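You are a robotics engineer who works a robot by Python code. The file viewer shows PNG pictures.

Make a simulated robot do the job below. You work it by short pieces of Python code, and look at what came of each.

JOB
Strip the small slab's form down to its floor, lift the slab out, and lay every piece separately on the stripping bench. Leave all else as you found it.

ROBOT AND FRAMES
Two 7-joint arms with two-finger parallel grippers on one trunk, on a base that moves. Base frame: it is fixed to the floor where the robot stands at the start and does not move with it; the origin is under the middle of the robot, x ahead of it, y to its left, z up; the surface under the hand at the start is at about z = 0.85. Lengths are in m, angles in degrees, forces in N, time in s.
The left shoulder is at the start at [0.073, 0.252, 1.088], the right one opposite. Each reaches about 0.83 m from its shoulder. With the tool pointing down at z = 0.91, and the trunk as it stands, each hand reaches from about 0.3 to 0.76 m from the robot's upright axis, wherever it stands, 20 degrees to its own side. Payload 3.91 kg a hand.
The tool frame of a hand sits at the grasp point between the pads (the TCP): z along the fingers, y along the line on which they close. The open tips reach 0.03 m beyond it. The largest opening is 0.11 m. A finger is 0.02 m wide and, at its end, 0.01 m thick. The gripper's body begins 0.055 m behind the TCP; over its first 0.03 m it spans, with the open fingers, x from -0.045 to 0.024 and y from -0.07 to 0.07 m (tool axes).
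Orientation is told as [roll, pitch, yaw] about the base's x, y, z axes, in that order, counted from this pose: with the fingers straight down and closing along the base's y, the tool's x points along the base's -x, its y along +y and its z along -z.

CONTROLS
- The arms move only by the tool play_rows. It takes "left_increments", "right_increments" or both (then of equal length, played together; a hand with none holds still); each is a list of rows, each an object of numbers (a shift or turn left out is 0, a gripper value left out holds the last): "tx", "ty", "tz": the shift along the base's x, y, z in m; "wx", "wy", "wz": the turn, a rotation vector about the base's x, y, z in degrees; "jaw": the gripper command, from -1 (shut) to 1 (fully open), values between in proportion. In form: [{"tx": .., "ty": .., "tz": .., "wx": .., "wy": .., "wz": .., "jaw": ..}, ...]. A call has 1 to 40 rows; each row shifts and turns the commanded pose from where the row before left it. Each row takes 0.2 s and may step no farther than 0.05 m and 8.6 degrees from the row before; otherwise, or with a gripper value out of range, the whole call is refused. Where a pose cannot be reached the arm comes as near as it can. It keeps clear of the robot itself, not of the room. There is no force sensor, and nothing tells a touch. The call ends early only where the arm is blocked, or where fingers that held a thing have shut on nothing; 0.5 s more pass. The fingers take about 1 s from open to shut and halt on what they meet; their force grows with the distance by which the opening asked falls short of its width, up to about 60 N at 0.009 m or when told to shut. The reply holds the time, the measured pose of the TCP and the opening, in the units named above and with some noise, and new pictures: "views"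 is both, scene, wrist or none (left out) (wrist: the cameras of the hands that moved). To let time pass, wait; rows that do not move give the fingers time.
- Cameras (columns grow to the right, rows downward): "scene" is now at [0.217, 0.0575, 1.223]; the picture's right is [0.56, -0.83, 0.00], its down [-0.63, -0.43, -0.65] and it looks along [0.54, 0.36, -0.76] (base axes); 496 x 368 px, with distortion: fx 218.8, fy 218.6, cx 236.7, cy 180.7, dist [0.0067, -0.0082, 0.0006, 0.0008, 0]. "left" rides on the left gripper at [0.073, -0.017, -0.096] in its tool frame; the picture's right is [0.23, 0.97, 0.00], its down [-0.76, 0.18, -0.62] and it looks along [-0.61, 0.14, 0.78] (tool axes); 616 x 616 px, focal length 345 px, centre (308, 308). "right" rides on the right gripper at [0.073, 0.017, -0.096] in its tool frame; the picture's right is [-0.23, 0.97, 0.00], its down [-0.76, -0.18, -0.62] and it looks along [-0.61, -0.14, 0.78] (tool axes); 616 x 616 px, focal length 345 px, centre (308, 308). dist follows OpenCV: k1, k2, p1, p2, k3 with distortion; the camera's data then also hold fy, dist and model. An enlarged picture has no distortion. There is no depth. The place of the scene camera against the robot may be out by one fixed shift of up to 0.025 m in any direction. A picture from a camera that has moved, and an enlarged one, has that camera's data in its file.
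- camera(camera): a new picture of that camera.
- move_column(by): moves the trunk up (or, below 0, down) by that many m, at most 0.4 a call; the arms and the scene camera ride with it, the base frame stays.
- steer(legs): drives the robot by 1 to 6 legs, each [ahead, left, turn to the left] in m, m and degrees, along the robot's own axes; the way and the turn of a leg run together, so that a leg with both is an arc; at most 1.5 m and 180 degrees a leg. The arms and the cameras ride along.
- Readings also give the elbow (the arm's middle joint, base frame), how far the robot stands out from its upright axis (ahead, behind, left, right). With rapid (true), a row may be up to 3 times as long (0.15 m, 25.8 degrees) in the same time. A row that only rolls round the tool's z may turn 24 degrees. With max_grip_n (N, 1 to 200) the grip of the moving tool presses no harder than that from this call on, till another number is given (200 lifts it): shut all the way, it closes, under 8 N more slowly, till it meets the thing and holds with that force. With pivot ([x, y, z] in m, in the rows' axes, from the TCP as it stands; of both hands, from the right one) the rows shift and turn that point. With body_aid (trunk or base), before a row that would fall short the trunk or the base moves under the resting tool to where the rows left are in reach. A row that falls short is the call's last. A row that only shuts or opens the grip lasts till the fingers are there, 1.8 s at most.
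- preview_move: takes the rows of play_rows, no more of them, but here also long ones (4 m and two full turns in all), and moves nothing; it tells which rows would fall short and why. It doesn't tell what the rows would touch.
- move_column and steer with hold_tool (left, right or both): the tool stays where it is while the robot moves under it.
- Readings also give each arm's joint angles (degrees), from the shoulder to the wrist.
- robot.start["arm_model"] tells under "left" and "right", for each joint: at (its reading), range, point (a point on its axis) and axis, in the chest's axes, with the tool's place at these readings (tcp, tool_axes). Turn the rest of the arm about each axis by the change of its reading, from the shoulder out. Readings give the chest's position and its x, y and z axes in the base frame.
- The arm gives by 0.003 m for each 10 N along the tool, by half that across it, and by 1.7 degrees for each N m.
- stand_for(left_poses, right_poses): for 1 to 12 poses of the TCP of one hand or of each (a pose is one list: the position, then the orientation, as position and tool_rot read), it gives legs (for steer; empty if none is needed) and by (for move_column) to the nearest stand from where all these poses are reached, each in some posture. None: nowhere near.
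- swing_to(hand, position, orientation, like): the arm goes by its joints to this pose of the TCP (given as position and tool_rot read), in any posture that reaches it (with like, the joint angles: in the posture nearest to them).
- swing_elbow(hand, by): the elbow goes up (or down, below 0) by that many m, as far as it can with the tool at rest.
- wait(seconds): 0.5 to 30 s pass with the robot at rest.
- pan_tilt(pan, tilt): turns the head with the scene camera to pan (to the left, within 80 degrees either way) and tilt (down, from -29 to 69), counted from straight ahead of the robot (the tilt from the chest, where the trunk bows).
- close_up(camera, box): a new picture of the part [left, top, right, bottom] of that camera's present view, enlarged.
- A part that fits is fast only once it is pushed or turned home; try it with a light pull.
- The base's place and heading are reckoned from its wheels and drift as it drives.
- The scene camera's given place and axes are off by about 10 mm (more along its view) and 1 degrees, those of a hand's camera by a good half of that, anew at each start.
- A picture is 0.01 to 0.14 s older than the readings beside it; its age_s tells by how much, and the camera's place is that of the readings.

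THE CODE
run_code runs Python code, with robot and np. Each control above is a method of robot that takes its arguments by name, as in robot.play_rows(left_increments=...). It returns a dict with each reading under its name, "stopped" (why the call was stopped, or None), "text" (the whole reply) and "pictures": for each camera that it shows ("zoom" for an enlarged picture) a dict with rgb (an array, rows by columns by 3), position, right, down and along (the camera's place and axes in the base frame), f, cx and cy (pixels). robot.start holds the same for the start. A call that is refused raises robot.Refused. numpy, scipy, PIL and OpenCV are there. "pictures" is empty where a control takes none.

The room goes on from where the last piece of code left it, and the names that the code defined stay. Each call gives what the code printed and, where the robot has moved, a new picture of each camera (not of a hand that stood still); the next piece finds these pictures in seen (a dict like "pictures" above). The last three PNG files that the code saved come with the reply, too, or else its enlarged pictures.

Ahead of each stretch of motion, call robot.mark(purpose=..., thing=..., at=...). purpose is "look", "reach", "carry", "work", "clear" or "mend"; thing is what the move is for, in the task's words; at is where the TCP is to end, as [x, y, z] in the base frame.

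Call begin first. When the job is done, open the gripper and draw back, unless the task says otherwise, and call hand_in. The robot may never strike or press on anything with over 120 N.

Request:
begin()

```text
The code runs in /workdir/runs/start0.
clock: 0.0
left_position: [0.3502, 0.3803, 1.114]
left_tool_rot: [0.0, 0.0, 0.0]
left_opening: 0.1098
left_joint angles: [30.9, 115.1, 26.9, 119.6, 125.5, -98.7, 38.4]
left_elbow: [0.0976, 0.5469, 1.2439]
right_position: [0.431, 0.0074, 1.1208]
right_tool_rot: [0.0, 0.0, 0.0]
right_opening: 0.1098
right_joint angles: [133.5, 7.3, -65.9, 89.8, 104.0, -115.2, 88.4]
right_elbow: [0.394, -0.2683, 1.1778]
trunk travel left (down, up): [-0.352, 0.162]
robot x, y, heading: [-0.0015, 0.0013, 0.1]
stands out: [0.486, 0.306, 0.627, 0.335]
chest position: [0.0556, 0.0009, 1.0971]
chest axes: [[0.8606, 0.0, -0.5093], [0.0, 1.0, 0.0], [0.5093, 0.0, 0.8606]]
head pan, tilt: [33.8, 49.7]
at 0 s; pictures: scene, right, left
```

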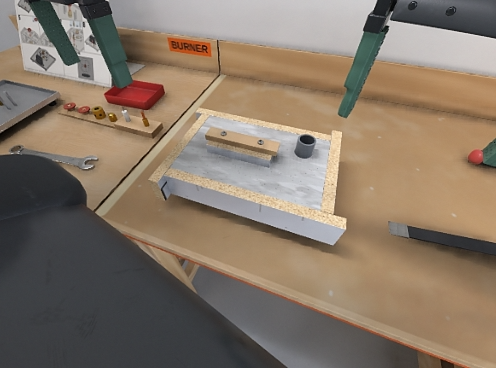

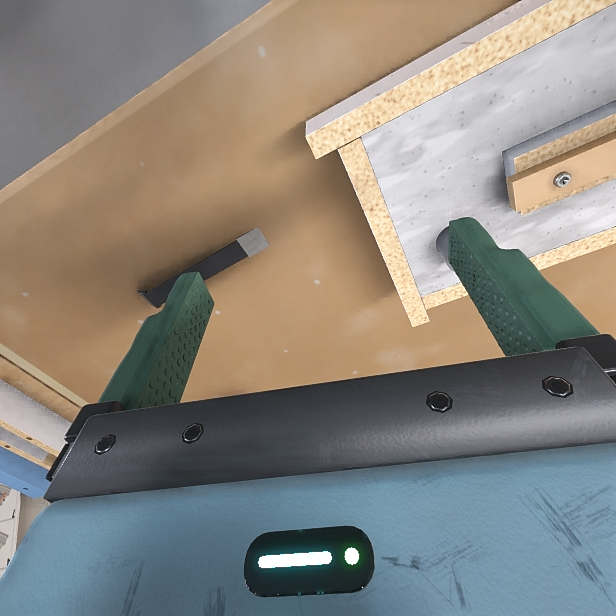

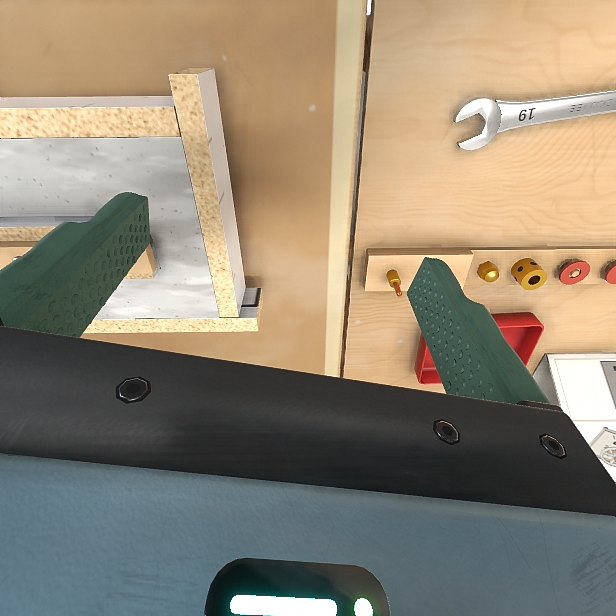

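```python
from PIL import Image
import json
print(robot.start.keys())
print(robot.start['text'])
print(robot.start['arm_model'])
for k,v in robot.start['pictures'].items():
    print(k,{a:(b if a!='rgb' else b.shape) for a,b in v.items()})
r=robot.close_up(camera='scene',box=[130,80,370,260])
print(r['text'])
print({a:(b if a!='rgb' else b.shape) for a,b in r['pictures']['zoom'].items()})
```

```text
dict_keys(['stopped', 'text', 'clock', 'left_position', 'left_tool_rot', 'left_opening', 'left_joint angles', 'left_elbow', 'right_position', 'right_tool_rot', 'right_opening', 'right_joint angles', 'right_elbow', 'trunk travel left (down, up)', 'robot x, y, heading', 'stands out', 'chest position', 'chest axes', 'head pan, tilt', 'pictures', 'arm_model'])
clock: 0.0
left_position: [0.3502, 0.3803, 1.114]
left_tool_rot: [0.0, 0.0, 0.0]
left_opening: 0.1098
left_joint angles: [30.9, 115.1, 26.9, 119.6, 125.5, -98.7, 38.4]
left_elbow: [0.0976, 0.5469, 1.2439]
right_position: [0.431, 0.0074, 1.1208]
right_tool_rot: [0.0, 0.0, 0.0]
right_opening: 0.1098
right_joint angles: [133.5, 7.3, -65.9, 89.8, 104.0, -115.2, 88.4]
right_elbow: [0.394, -0.2683, 1.1778]
trunk travel left (down, up): [-0.352, 0.162]
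robot x, y, heading: [-0.0015, 0.0013, 0.1]
stands out: [0.486, 0.306, 0.627, 0.335]
chest position: [0.0556, 0.0009, 1.0971]
chest axes: [[0.8606, 0.0, -0.5093], [0.0, 1.0, 0.0], [0.5093, 0.0, 0.8606]]
head pan, tilt: [33.8, 49.7]
{'left': {'at': [30.89, 115.13, 26.94, 119.6, 125.5, -98.65, 38.44], 'range': [[-66.0, 170.0], [-23.0, 147.0], [-147.0, 147.0], [2.0, 144.0], [-164.0, 164.0], [-115.0, 115.0], [-172.0, 172.0]], 'point': [[0.02, 0.182, 0.0], [0.02, 0.252, 0.0], [-0.0018, 0.3424, 0.0364], [-0.0359, 0.5475, 0.1456], [0.0246, 0.5079, 0.2186], [0.1478, 0.3795, 0.328], [0.1758, 0.3795, 0.2807]], 'axis': [[0.0, -1.0, 0.0], [0.8581, 0.0, 0.5134], [0.218, -0.9053, -0.3644], [0.8032, 0.3786, -0.46], [-0.5897, 0.6145, -0.524], [-0.535, -0.7833, -0.3165], [-0.5094, 0.0001, 0.8606]], 'slides': [False, False, False, False, False, False, False], 'tcp': [0.2445, 0.3795, 0.1645], 'tool_axes': [[-0.8606, -0.0001, -0.5094], [0.0, 1.0, -0.0001], [0.5094, -0.0001, -0.8606]]}, 'right': {'at': [133.45, 7.25, -65.86, 89.8, 103.99, -115.17, 88.43], 'range': [[-66.0, 170.0], [-23.0, 147.0], [-147.0, 147.0], [2.0, 144.0], [-164.0, 164.0], [-115.0, 115.0], [-172.0, 172.0]], 'point': [[0.02, -0.182, 0.0], [0.02, -0.252, 0.0], [0.0919, -0.2646, 0.0681], [0.2537, -0.2668, 0.2383], [0.2562, -0.1818, 0.296], [0.2154, 0.0072, 0.3751], [0.2434, 0.0072, 0.3277]], 'axis': [[0.0, -1.0, 0.0], [0.6878, 0.0, -0.7259], [0.7201, -0.1262, 0.6823], [-0.6651, -0.4058, 0.6269], [-0.1952, 0.9048, 0.3786], [0.8602, -0.0274, 0.5091], [0.5093, -0.0001, -0.8606]], 'slides': [False, False, False, False, False, False, False], 'tcp': [0.3122, 0.0072, 0.2116], 'tool_axes': [[-0.8606, 0.0001, -0.5093], [0.0001, 1.0, 0.0], [0.5093, -0.0001, -0.8606]]}}
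scene {'position': array([0.217 , 0.0575, 1.223 ]), 'right': array([ 0.557 , -0.8305,  0.    ]), 'down': array([-0.6338, -0.4251, -0.6462]), 'along': array([ 0.5367,  0.3599, -0.7632]), 'f': 218.8, 'cx': 236.7, 'cy': 180.7, 'fy': 218.6, 'dist': array([ 0.0067, -0.0082,  0.0006,  0.0008,  0.    ]), 'model': 'radial', 'age_s': 0.035, 'rgb': (368, 496, 3)}
right {'position': array([0.3598, 0.024 , 1.217 ]), 'right': array([0.228 , 0.9736, 0.    ]), 'down': array([ 0.7626, -0.1786,  0.6218]), 'along': array([ 0.6054, -0.1417, -0.7831]), 'f': 345.4, 'cx': 308.0, 'cy': 308.0, 'age_s': 0.055, 'rgb': (616, 616, 3)}
left {'position': array([0.2774, 0.3624, 1.2103]), 'right': array([-2.281e-01,  9.736e-01, -6.000e-04]), 'down': array([0.7619, 0.1789, 0.6226]), 'along': array([ 0.6063,  0.1414, -0.7825]), 'f': 345.4, 'cx': 308.0, 'cy': 308.0, 'age_s': 0.038, 'rgb': (616, 616, 3)}
2.05 times; it has an f, cx and cy of its own
{'position': array([0.217 , 0.0575, 1.223 ]), 'right': array([ 0.557 , -0.8305,  0.    ]), 'down': array([-0.6338, -0.4251, -0.6462]), 'along': array([ 0.5367,  0.3599, -0.7632]), 'f': 447.9, 'cx': 221.1, 'cy': 206.4, 'age_s': 0.035, 'rgb': (369, 496, 3)}
at 0 s; pictures: 002_zoom.png
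```

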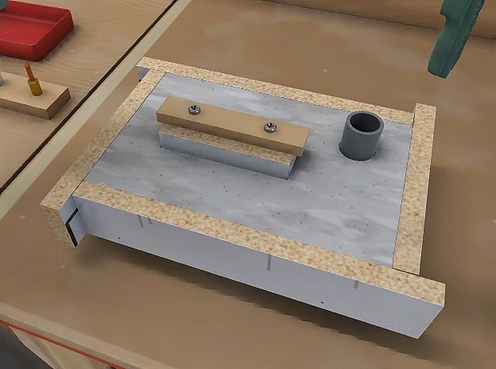

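```python
import cv2
def up(p,name,s=2):
    im=Image.fromarray(np.asarray(p['rgb']).astype(np.uint8))
    im=im.resize((int(im.width*s),int(im.height*s)),Image.LANCZOS); im.save(name)
def cu(cam,box,name=None,s=2):
    r=robot.close_up(camera=cam,box=box); p=r['pictures']['zoom']
    if name: up(p,name,s)
    return p
z1=cu('scene',[140,150,220,210],'a.png')
z2=cu('scene',[280,190,360,250],'b.png')
z3=cu('scene',[190,100,290,175],'c.png')
```

```text
at 0 s; pictures: a.png, b.png, c.png
```

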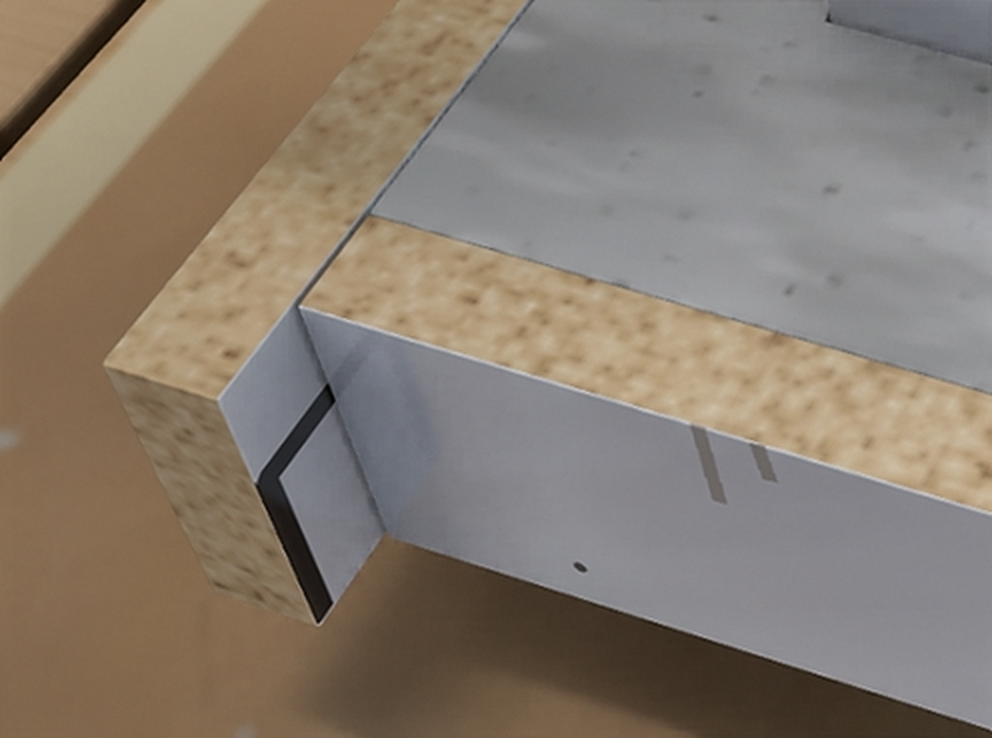

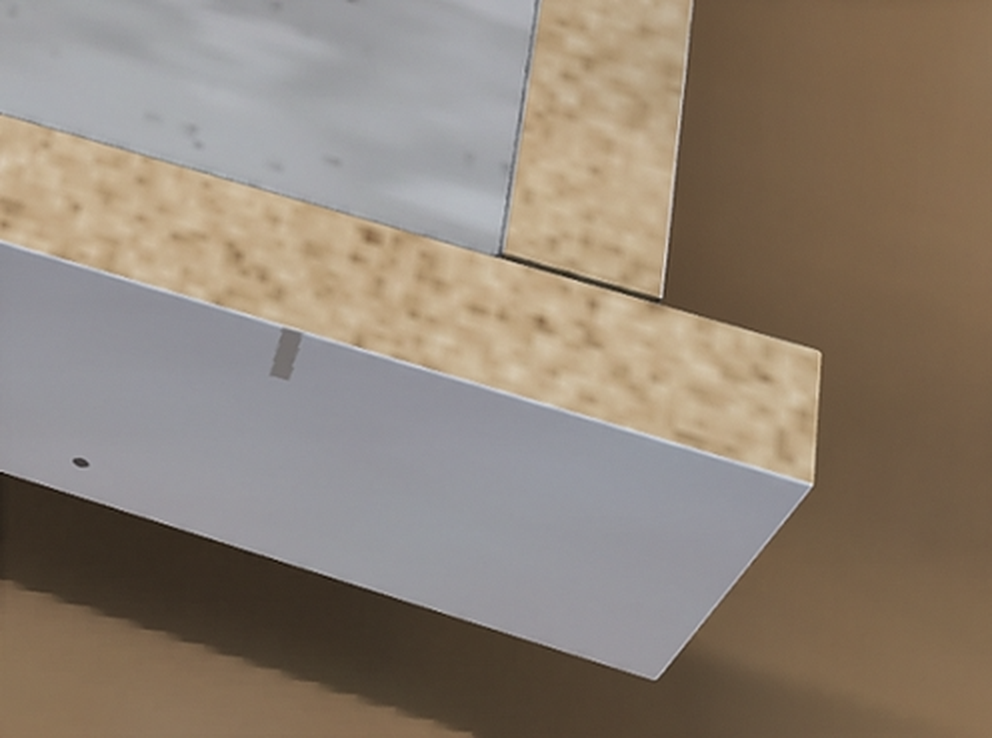

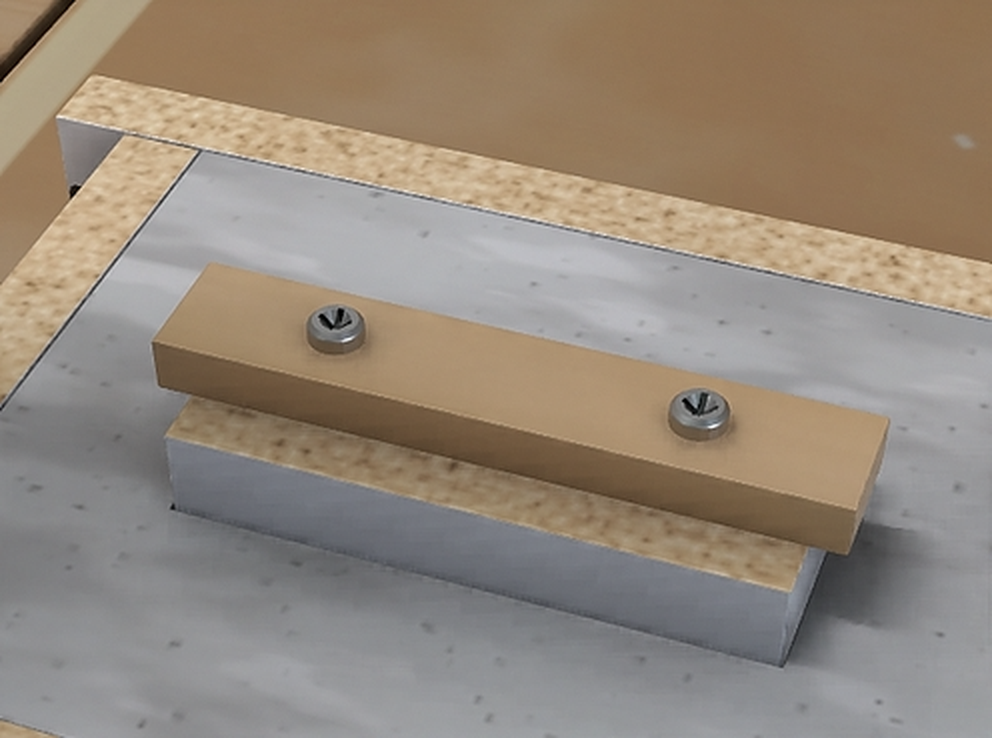

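```python
z1=cu('left',[100,40,320,360],'a.png',1.5)
z2=cu('right',[280,0,616,336],'b.png',1.5)
z3=cu('scene',[340,110,496,280],'c.png')
```

```text
at 0 s; pictures: a.png, b.png, c.png
```

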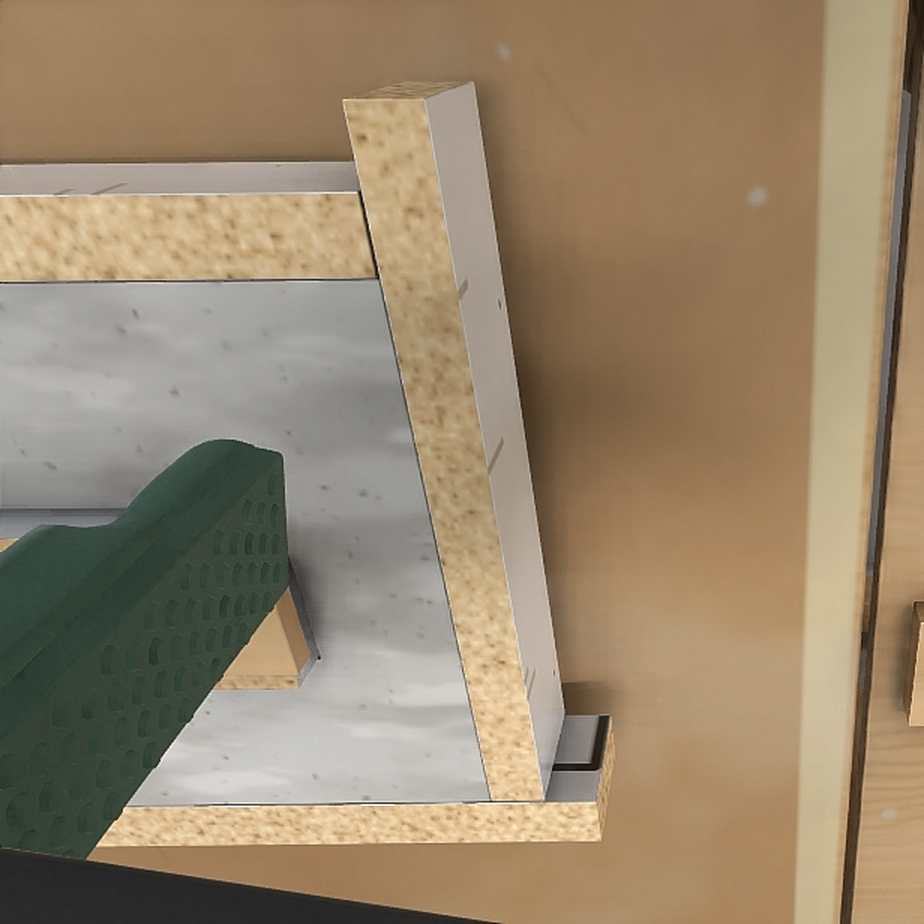

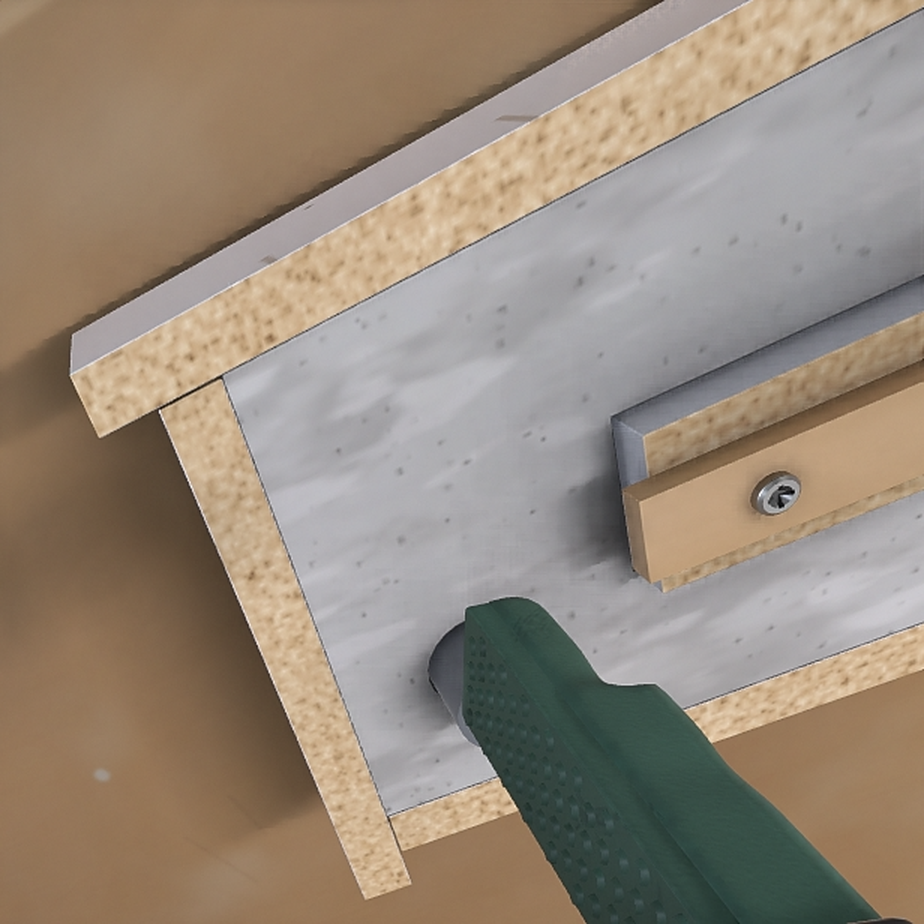

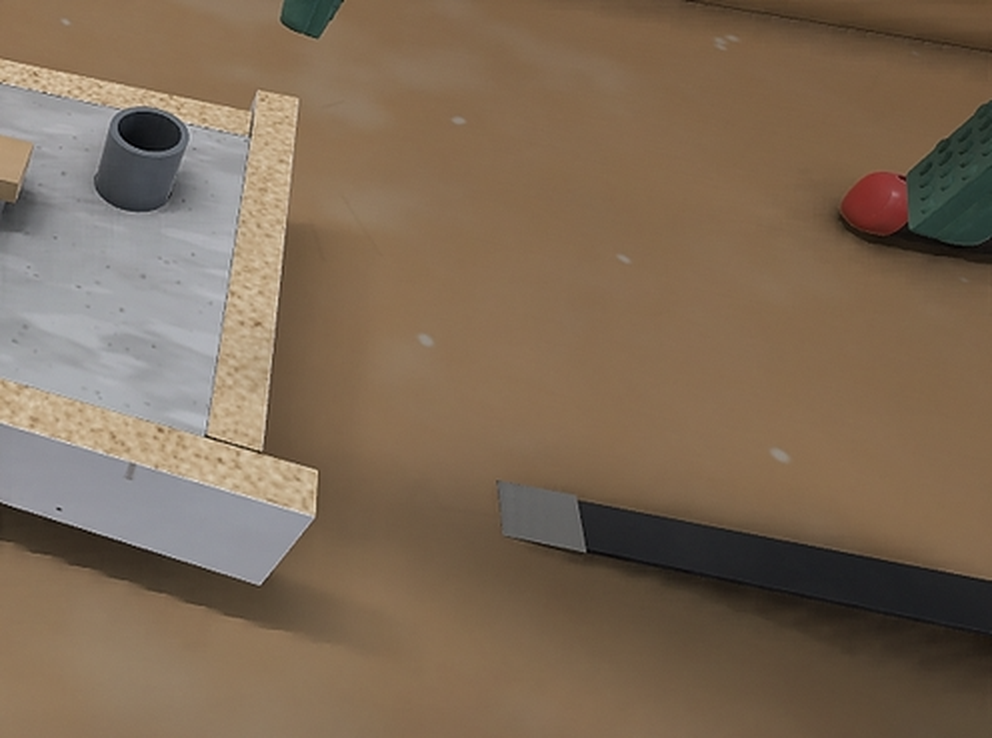

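```python
S0=dict(robot.start['pictures'])
robot.mark(purpose='look',thing='stripping bench',at=[0.431,0.0074,1.1208])
r=robot.pan_tilt(pan=-25,tilt=42)
print(r['text'])
S1=r['pictures']['scene']
up(S1,'a.png',2)
```

```text
clock: 1.7
left_position: [0.3502, 0.3803, 1.114]
left_tool_rot: [0.0, 0.0, 0.0]
left_opening: 0.1098
left_joint angles: [30.9, 115.1, 26.9, 119.6, 125.5, -98.7, 38.4]
left_elbow: [0.0976, 0.5469, 1.2439]
right_position: [0.431, 0.0074, 1.1208]
right_tool_rot: [0.0, 0.0, 0.0]
right_opening: 0.1098
right_joint angles: [133.5, 7.3, -65.9, 89.8, 104.0, -115.2, 88.4]
right_elbow: [0.394, -0.2683, 1.1778]
trunk travel left (down, up): [-0.352, 0.162]
robot x, y, heading: [-0.0015, 0.0013, 0.1]
stands out: [0.486, 0.306, 0.627, 0.335]
chest position: [0.0556, 0.0009, 1.0971]
chest axes: [[0.8606, 0.0, -0.5093], [0.0, 1.0, 0.0], [0.5093, 0.0, 0.8606]]
head pan, tilt: [-25.0, 42.1]
at 2 s; pictures: scene, a.png
```

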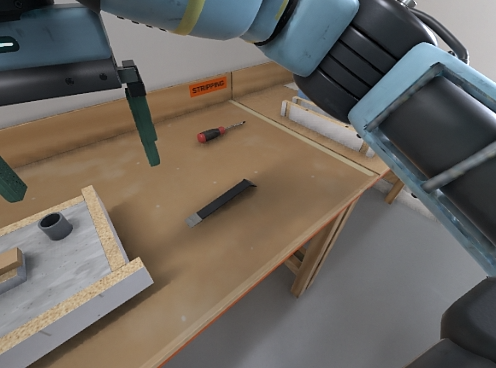

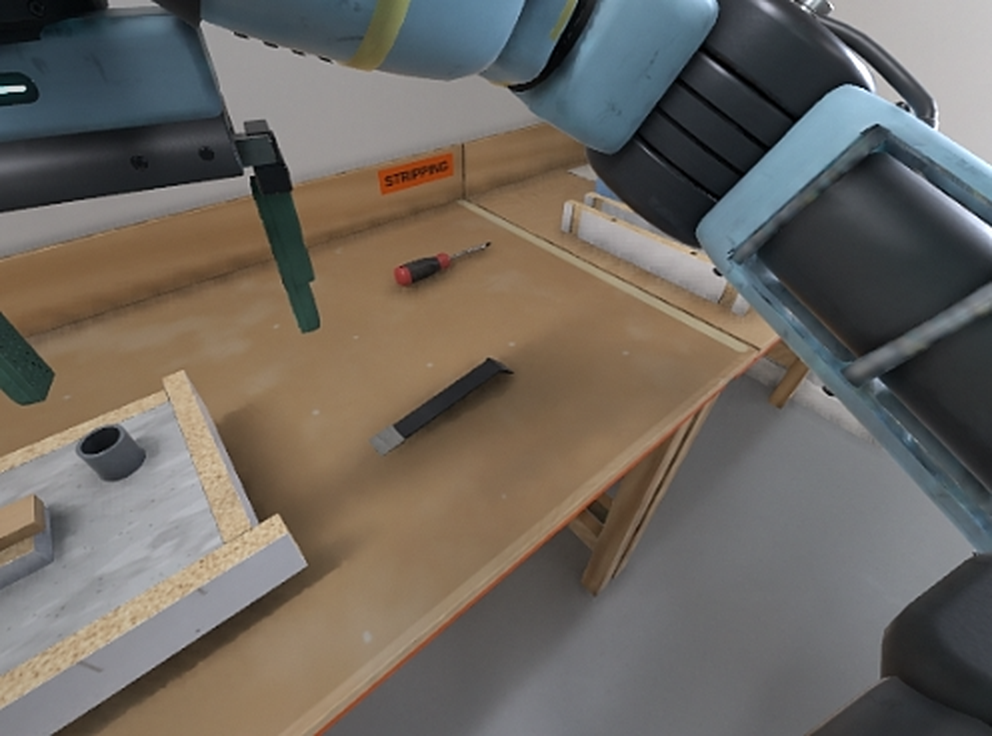

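```python
def ray(p,u,v):
    fx=p['f']; fy=p.get('fy',fx)
    if 'dist' in p:
        K=np.array([[fx,0,p['cx']],[0,fy,p['cy']],[0,0,1.]])
        x,y=cv2.undistortPoints(np.array([[[u,v]]],float),K,np.array(p['dist'],float))[0,0]
    else:
        x=(u-p['cx'])/fx; y=(v-p['cy'])/fy
    d=np.array(p['along'])+x*np.array(p['right'])+y*np.array(p['down'])
    return np.array(p['position'],float),d/np.linalg.norm(d)
def onz(p,u,v,z):
    o,d=ray(p,u,v); return o+d*(z-o[2])/d[2]
def tri(*obs):
    A=np.zeros((3,3));b=np.zeros(3);R=[]
    for p,u,v in obs:
        o,d=ray(p,u,v);M=np.eye(3)-np.outer(d,d);A+=M;b+=M@o;R.append((o,M))
    X=np.linalg.solve(A,b)
    return X,[round(float(np.linalg.norm(M@(X-o))),4) for o,M in R]
def proj(p,X):
    d=np.array(X,float)-p['position']; z=d@p['along']
    x=d@p['right']/z;y=d@p['down']/z
    if 'dist' in p:
        k1,k2,p1,p2,k3=p['dist'];r2=x*x+y*y;k=1+k1*r2+k2*r2*r2
        x,y=x*k+2*p1*x*y+p2*(r2+2*x*x),y*k+p1*(r2+2*y*y)+2*p2*x*y
    return np.array([p['cx']+p['f']*x,p['cy']+p.get('fy',p['f'])*y])
np.set_printoptions(precision=4,suppress=True)
ZL=z1;ZR=z2;ZS3=z3
za=cu('scene',[170,160,280,240],'a.png')
zb=cu('scene',[180,60,400,200],'b.png')
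zc=cu('scene',[0,170,180,350],'c.png')
```

```text
at 2 s; pictures: a.png, b.png, c.png
```

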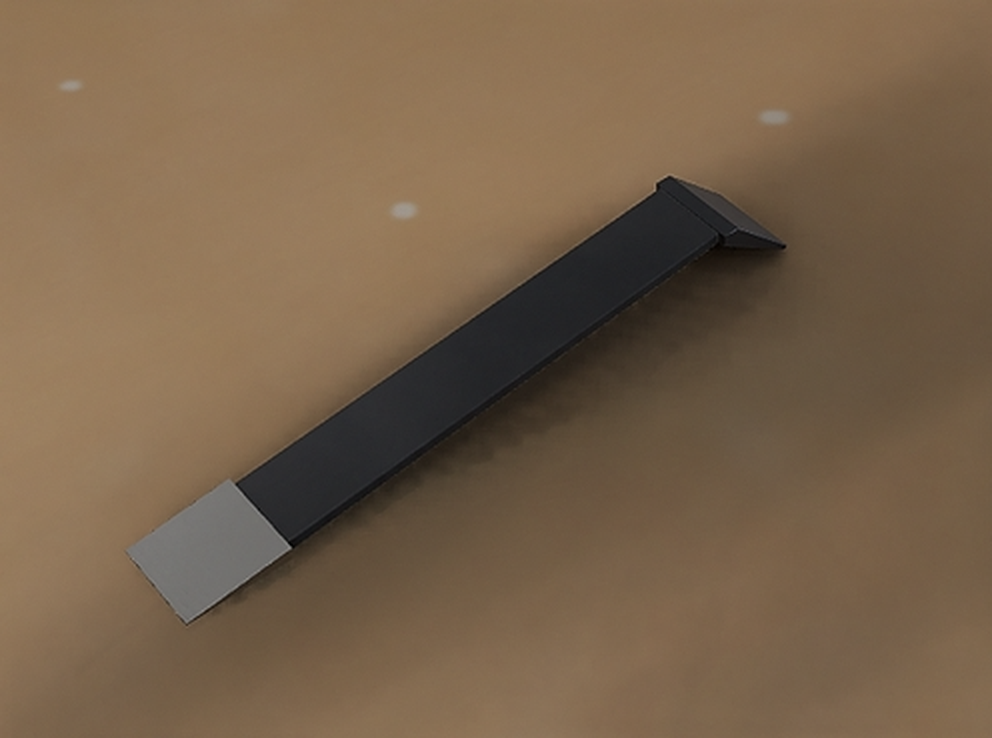

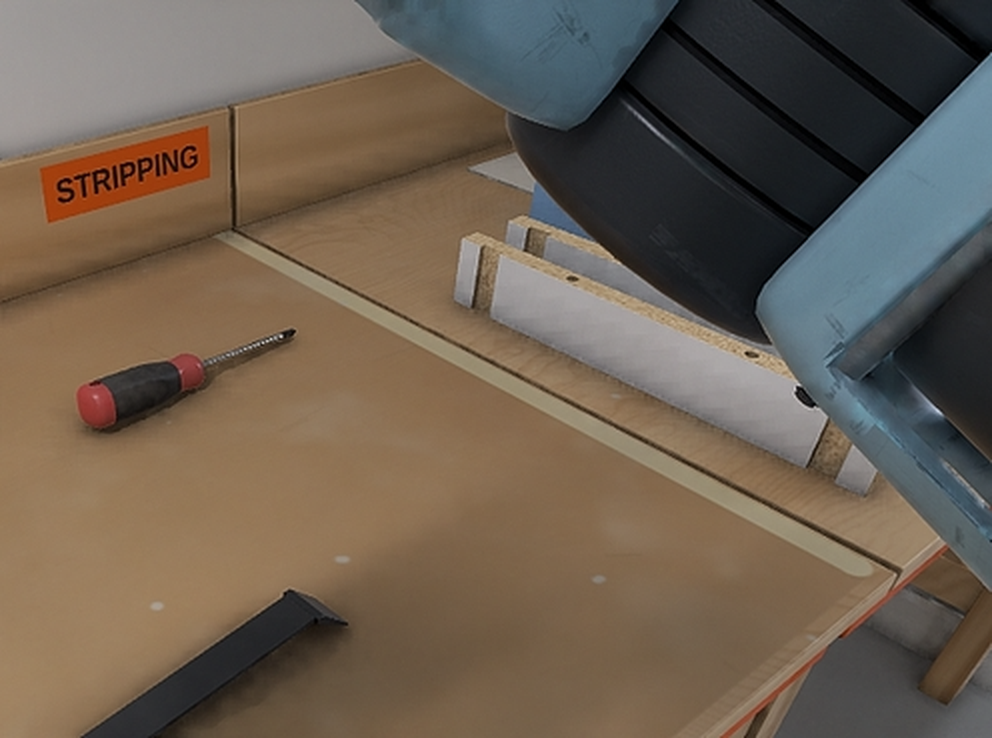

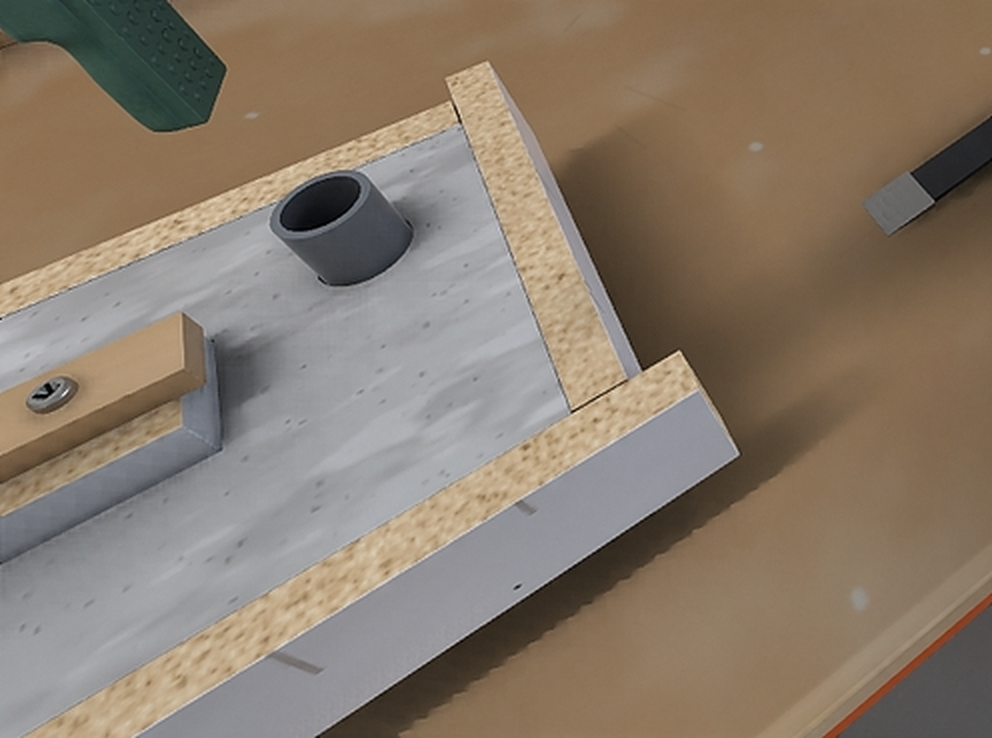

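```python
import os
print(sorted(os.listdir('.')))
im=Image.open('002_zoom.png'); print(im.info)
ZC=zc; ZB=zb; ZA=za
```

```text
['.link', '.mark', '.new', '.shown', 'a.png', 'b.png', 'c.png', 'now.json', 'pics', 'printed.txt']
Traceback (most recent call last):
  File "code6", line 4, in <module>
    im=Image.open('002_zoom.png'); print(im.info)
FileNotFoundError: [Errno 2] No such file or directory: '002_zoom.png'
at 2 s; pictures: none, as the robot has not moved
```

```python
ZC=zc; ZB=zb; ZA=za
fs=sorted(os.listdir('pics'));print(fs)
im=Image.open('pics/002_zoom.png'); print(im.info)
```

```text
['000_left.json', '000_left.png', '000_right.json', '000_right.png', '000_scene.json', '000_scene.png', '001_left.json', '001_left.png', '001_right.json', '001_right.png', '001_scene.json', '001_scene.png', '002_zoom.json', '002_zoom.png', '003_zoom.json', '003_zoom.png', '004_zoom.json', '004_zoom.png', '005_zoom.json', '005_zoom.png', '006_zoom.json', '006_zoom.png', '007_zoom.json', '007_zoom.png', '008_zoom.json', '008_zoom.png', '009_scene.json', '009_scene.png', '010_left.json', '010_left.png', '010_right.json', '010_right.png', '010_scene.json', '010_scene.png', '011_zoom.json', '011_zoom.png', '012_zoom.json', '012_zoom.png', '013_zoom.json', '013_zoom.png']
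{}
at 2 s; pictures: none, as the robot has not moved
```

```python
def load(n):
    d=json.load(open(f'pics/{n}.json'))
    for k in ('position','right','down','along'): d[k]=np.array(d[k],float)
    d['rgb']=np.array(Image.open(f'pics/{n}.png').convert('RGB'))
    return d
print(open('pics/003_zoom.json').read())
A3=load('003_zoom');A4=load('004_zoom');A5=load('005_zoom');A2=load('002_zoom')
def T(name,*obs):
    X,e=tri(*[(p,(u+.5)/s-.5,(v+.5)/s-.5) for p,u,v,s in obs]); print(name,X,e); return X
# left wall near end
T('Lw near outer top',(A3,105,364,2),(ZL,426,99,1.5))
T('Lw near inner top',(A3,219,401,2),(ZL,343,99,1.5))
T('slab near-left',(A3,370,213,2),(ZL,378,279,1.5))
T('Nw left outer top',(A3,301,306,2),(ZL,359,192,1.5))
T('Lw near outer bot',(A3,213,585,2),(ZL,473,82,1.5))
T('slab far-left',(A5,200,151,2),(ZL,491,801,1.5))
T('Fw left inner top',(A5,58,117,2),(ZL,598,800,1.5))
T('Fw left outer top',(A5,95,75,2),(ZL,601,839,1.5))
T('Nw right outer top',(A4,812,486,2),(ZR,71,375,1.5))
T('Nw right inner top',(A4,821,352,2),(ZR,100,437,1.5))
T('Nw right outer bot',(A4,655,680,2),(ZR,73,334,1.5))
T('slab near-right',(A4,501,254,2),(ZR,223,377,1.5))
T('slab far-right',(ZS3,250,138,2),(ZR,388,815,1.5))
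T('Rw far outer top',(ZS3,299,97,2),(ZR,366,898,1.5))
T('Rw far inner top',(ZS3,257,90,2),(ZR,411,883,1.5))
T('speck',(ZS3,458,121,2),(ZR,101,775,1.5))
T('--Nw right outer top',(ZC,700,389,2),(ZR,71,375,1.5))
T('--Nw right outer bot',(ZC,739,454,2),(ZR,73,334,1.5))
T('--Rw far outer top',(ZC,487,61,2),(ZR,366,898,1.5))
T('--speck',(ZC,756,146,2),(ZR,101,775,1.5))
T('speck2',(ZS3,425,340,2),(ZR,101,775,1.5))
T('handle near right top',(A5,854,511,2),(ZR,637,500,1.5))
T('handle far right top',(A5,889,418,2),(ZR,650,583,1.5))
T('block near right top',(A5,791,591,2),(ZR,644,435,1.5))
T('block near right bot',(A5,783,666,2),(ZR,612,417,1.5))
T('screw',(A5,700,405,2),(ZR,780,494,1.5))
```

```text
{"position": [0.217, 0.0575, 1.223], "right": [0.557, -0.8305, 0.0], "down": [-0.6338, -0.4251, -0.6462], "along": [0.5367, 0.3599, -0.7632], "f": 1343.2, "cx": 596.1, "cy": 188.5, "age_s": 0.035}
Lw near outer top [0.3185 0.2998 0.9597] [0.0072, 0.0072]
Lw near inner top [0.3224 0.2828 0.9597] [0.0071, 0.0071]
slab near-left [0.3564 0.29   0.9597] [0.0072, 0.0072]
Nw left outer top [0.3394 0.2858 0.9596] [0.0073, 0.0073]
Lw near outer bot [0.3187 0.2994 0.9117] [0.0071, 0.0071]
slab far-left [0.5117 0.3272 0.9587] [0.0069, 0.0069]
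Fw left inner top [0.5051 0.3619 0.9575] [0.0077, 0.0077]
Fw left outer top [0.522  0.3654 0.9578] [0.0076, 0.0076]
Nw right outer top [0.4137 0.0121 0.957 ] [0.0022, 0.0022]
Nw right inner top [0.4293 0.0162 0.9593] [0.0024, 0.0024]
Nw right outer bot [0.4135 0.0124 0.9069] [0.0021, 0.0021]
slab near-right [0.4231 0.0499 0.957 ] [0.003, 0.003]
slab far-right [0.5636 0.085  0.9689] [0.0045, 0.0045]
Rw far outer top [0.5929 0.0755 0.9752] [0.0048, 0.0048]
Rw far inner top [0.5943 0.0922 0.9704] [0.0052, 0.0052]
speck [0.4508 0.0214 1.0793] [0.0145, 0.0145]
--Nw right outer top [0.4153 0.0079 0.9522] [0.002, 0.002]
--Nw right outer bot [0.4152 0.008  0.9013] [0.0023, 0.0023]
--Rw far outer top [0.5946 0.0685 0.9734] [0.0033, 0.0033]
--speck [ 0.5886 -0.0222  0.8784] [0.0047, 0.0047]
speck2 [ 0.5753 -0.0139  0.8941] [0.0025, 0.0025]
handle near right top [0.4687 0.1455 0.9828] [0.0057, 0.0057]
handle far right top [0.4917 0.151  0.9837] [0.0056, 0.0056]
block near right top [0.4569 0.1498 0.9724] [0.0052, 0.0052]
block near right bot [0.4568 0.1491 0.9554] [0.005, 0.005]
screw [0.474  0.1779 0.9859] [0.0059, 0.0059]
at 2 s; pictures: none, as the robot has not moved
```

```python
F1=cu('scene',[115,120,195,180],'a.png')
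F2=cu('scene',[0,155,80,215],'b.png')
im=Image.fromarray(S0['scene']['rgb']).crop((20,0,160,105)).resize((140*7,105*7),Image.LANCZOS); im.save('c.png')
```

```text
at 2 s; pictures: a.png, b.png, c.png
```

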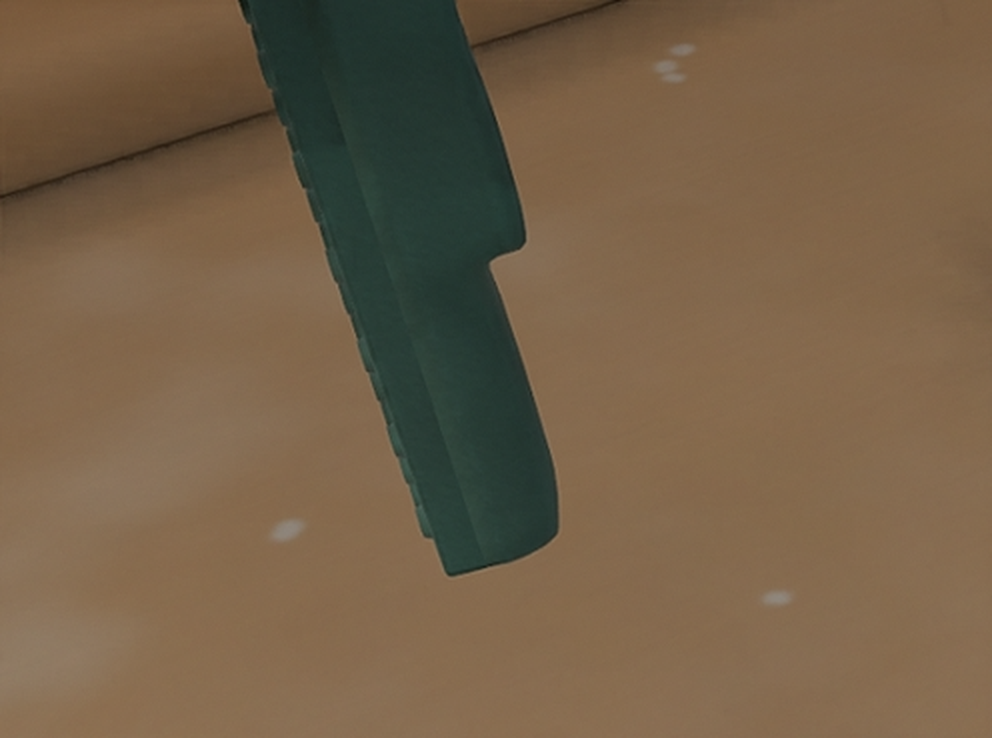

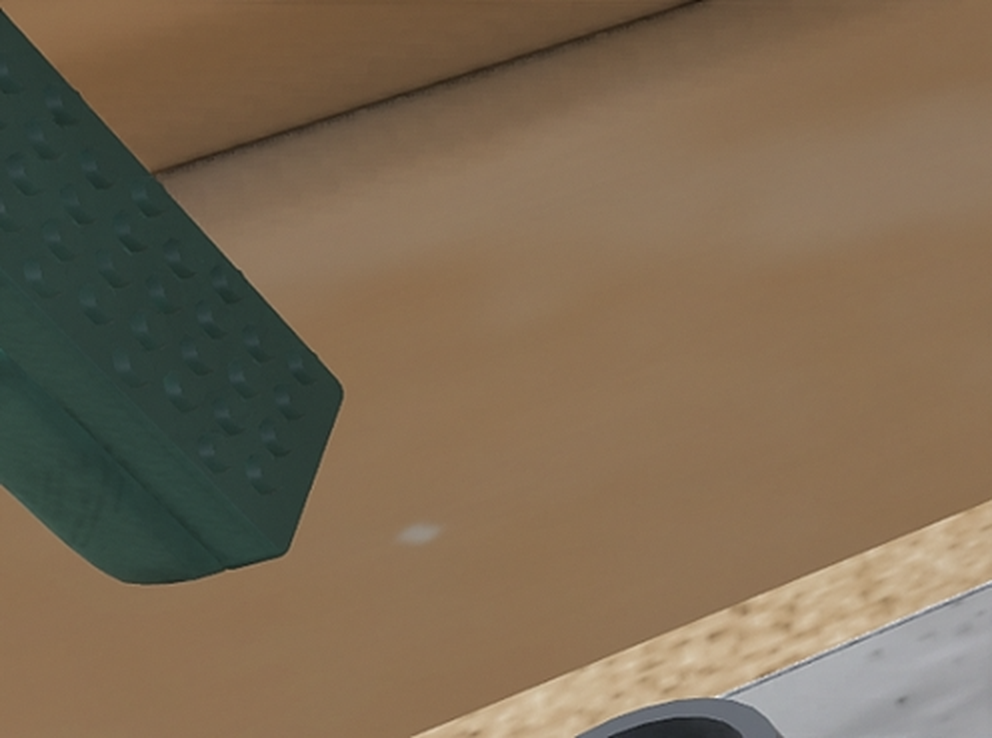

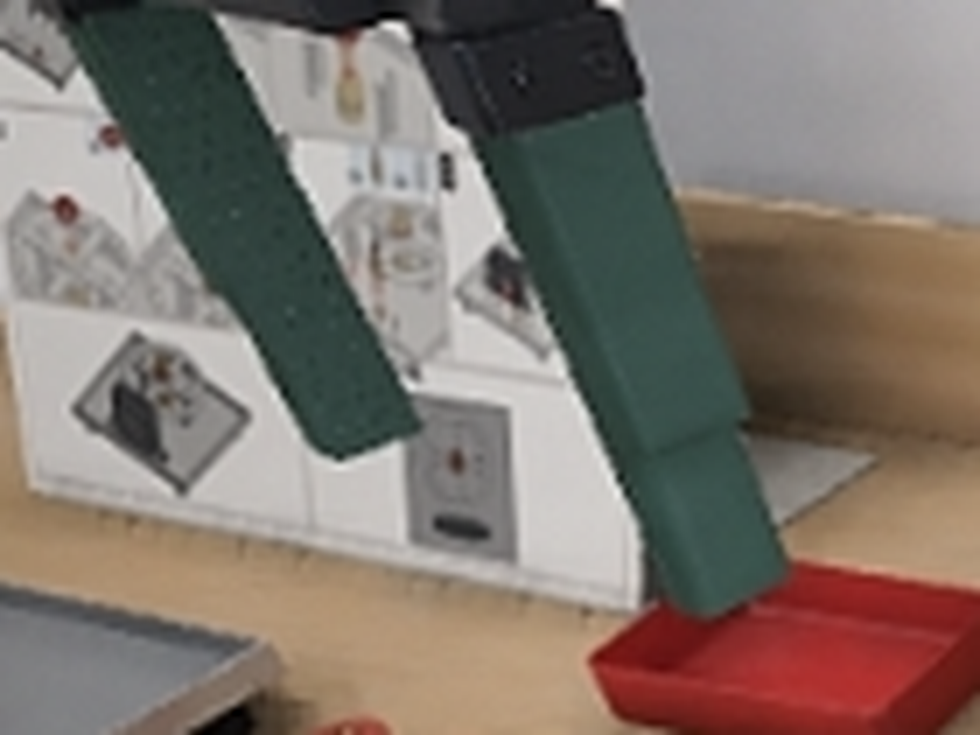

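```python
G1=cu('right',[90,250,250,410]);G2=cu('right',[420,200,580,360])
G3=cu('left',[0,170,170,340]);G4=cu('left',[390,240,560,410])
Image.fromarray(np.hstack([G1['rgb'],G2['rgb']])).save('a.png')
Image.fromarray(np.hstack([G3['rgb'],G4['rgb']])).save('b.png')
G5=cu('right',[100,20,440,360],'c.png',1.5)
```

```text
at 2 s; pictures: a.png, b.png, c.png
```

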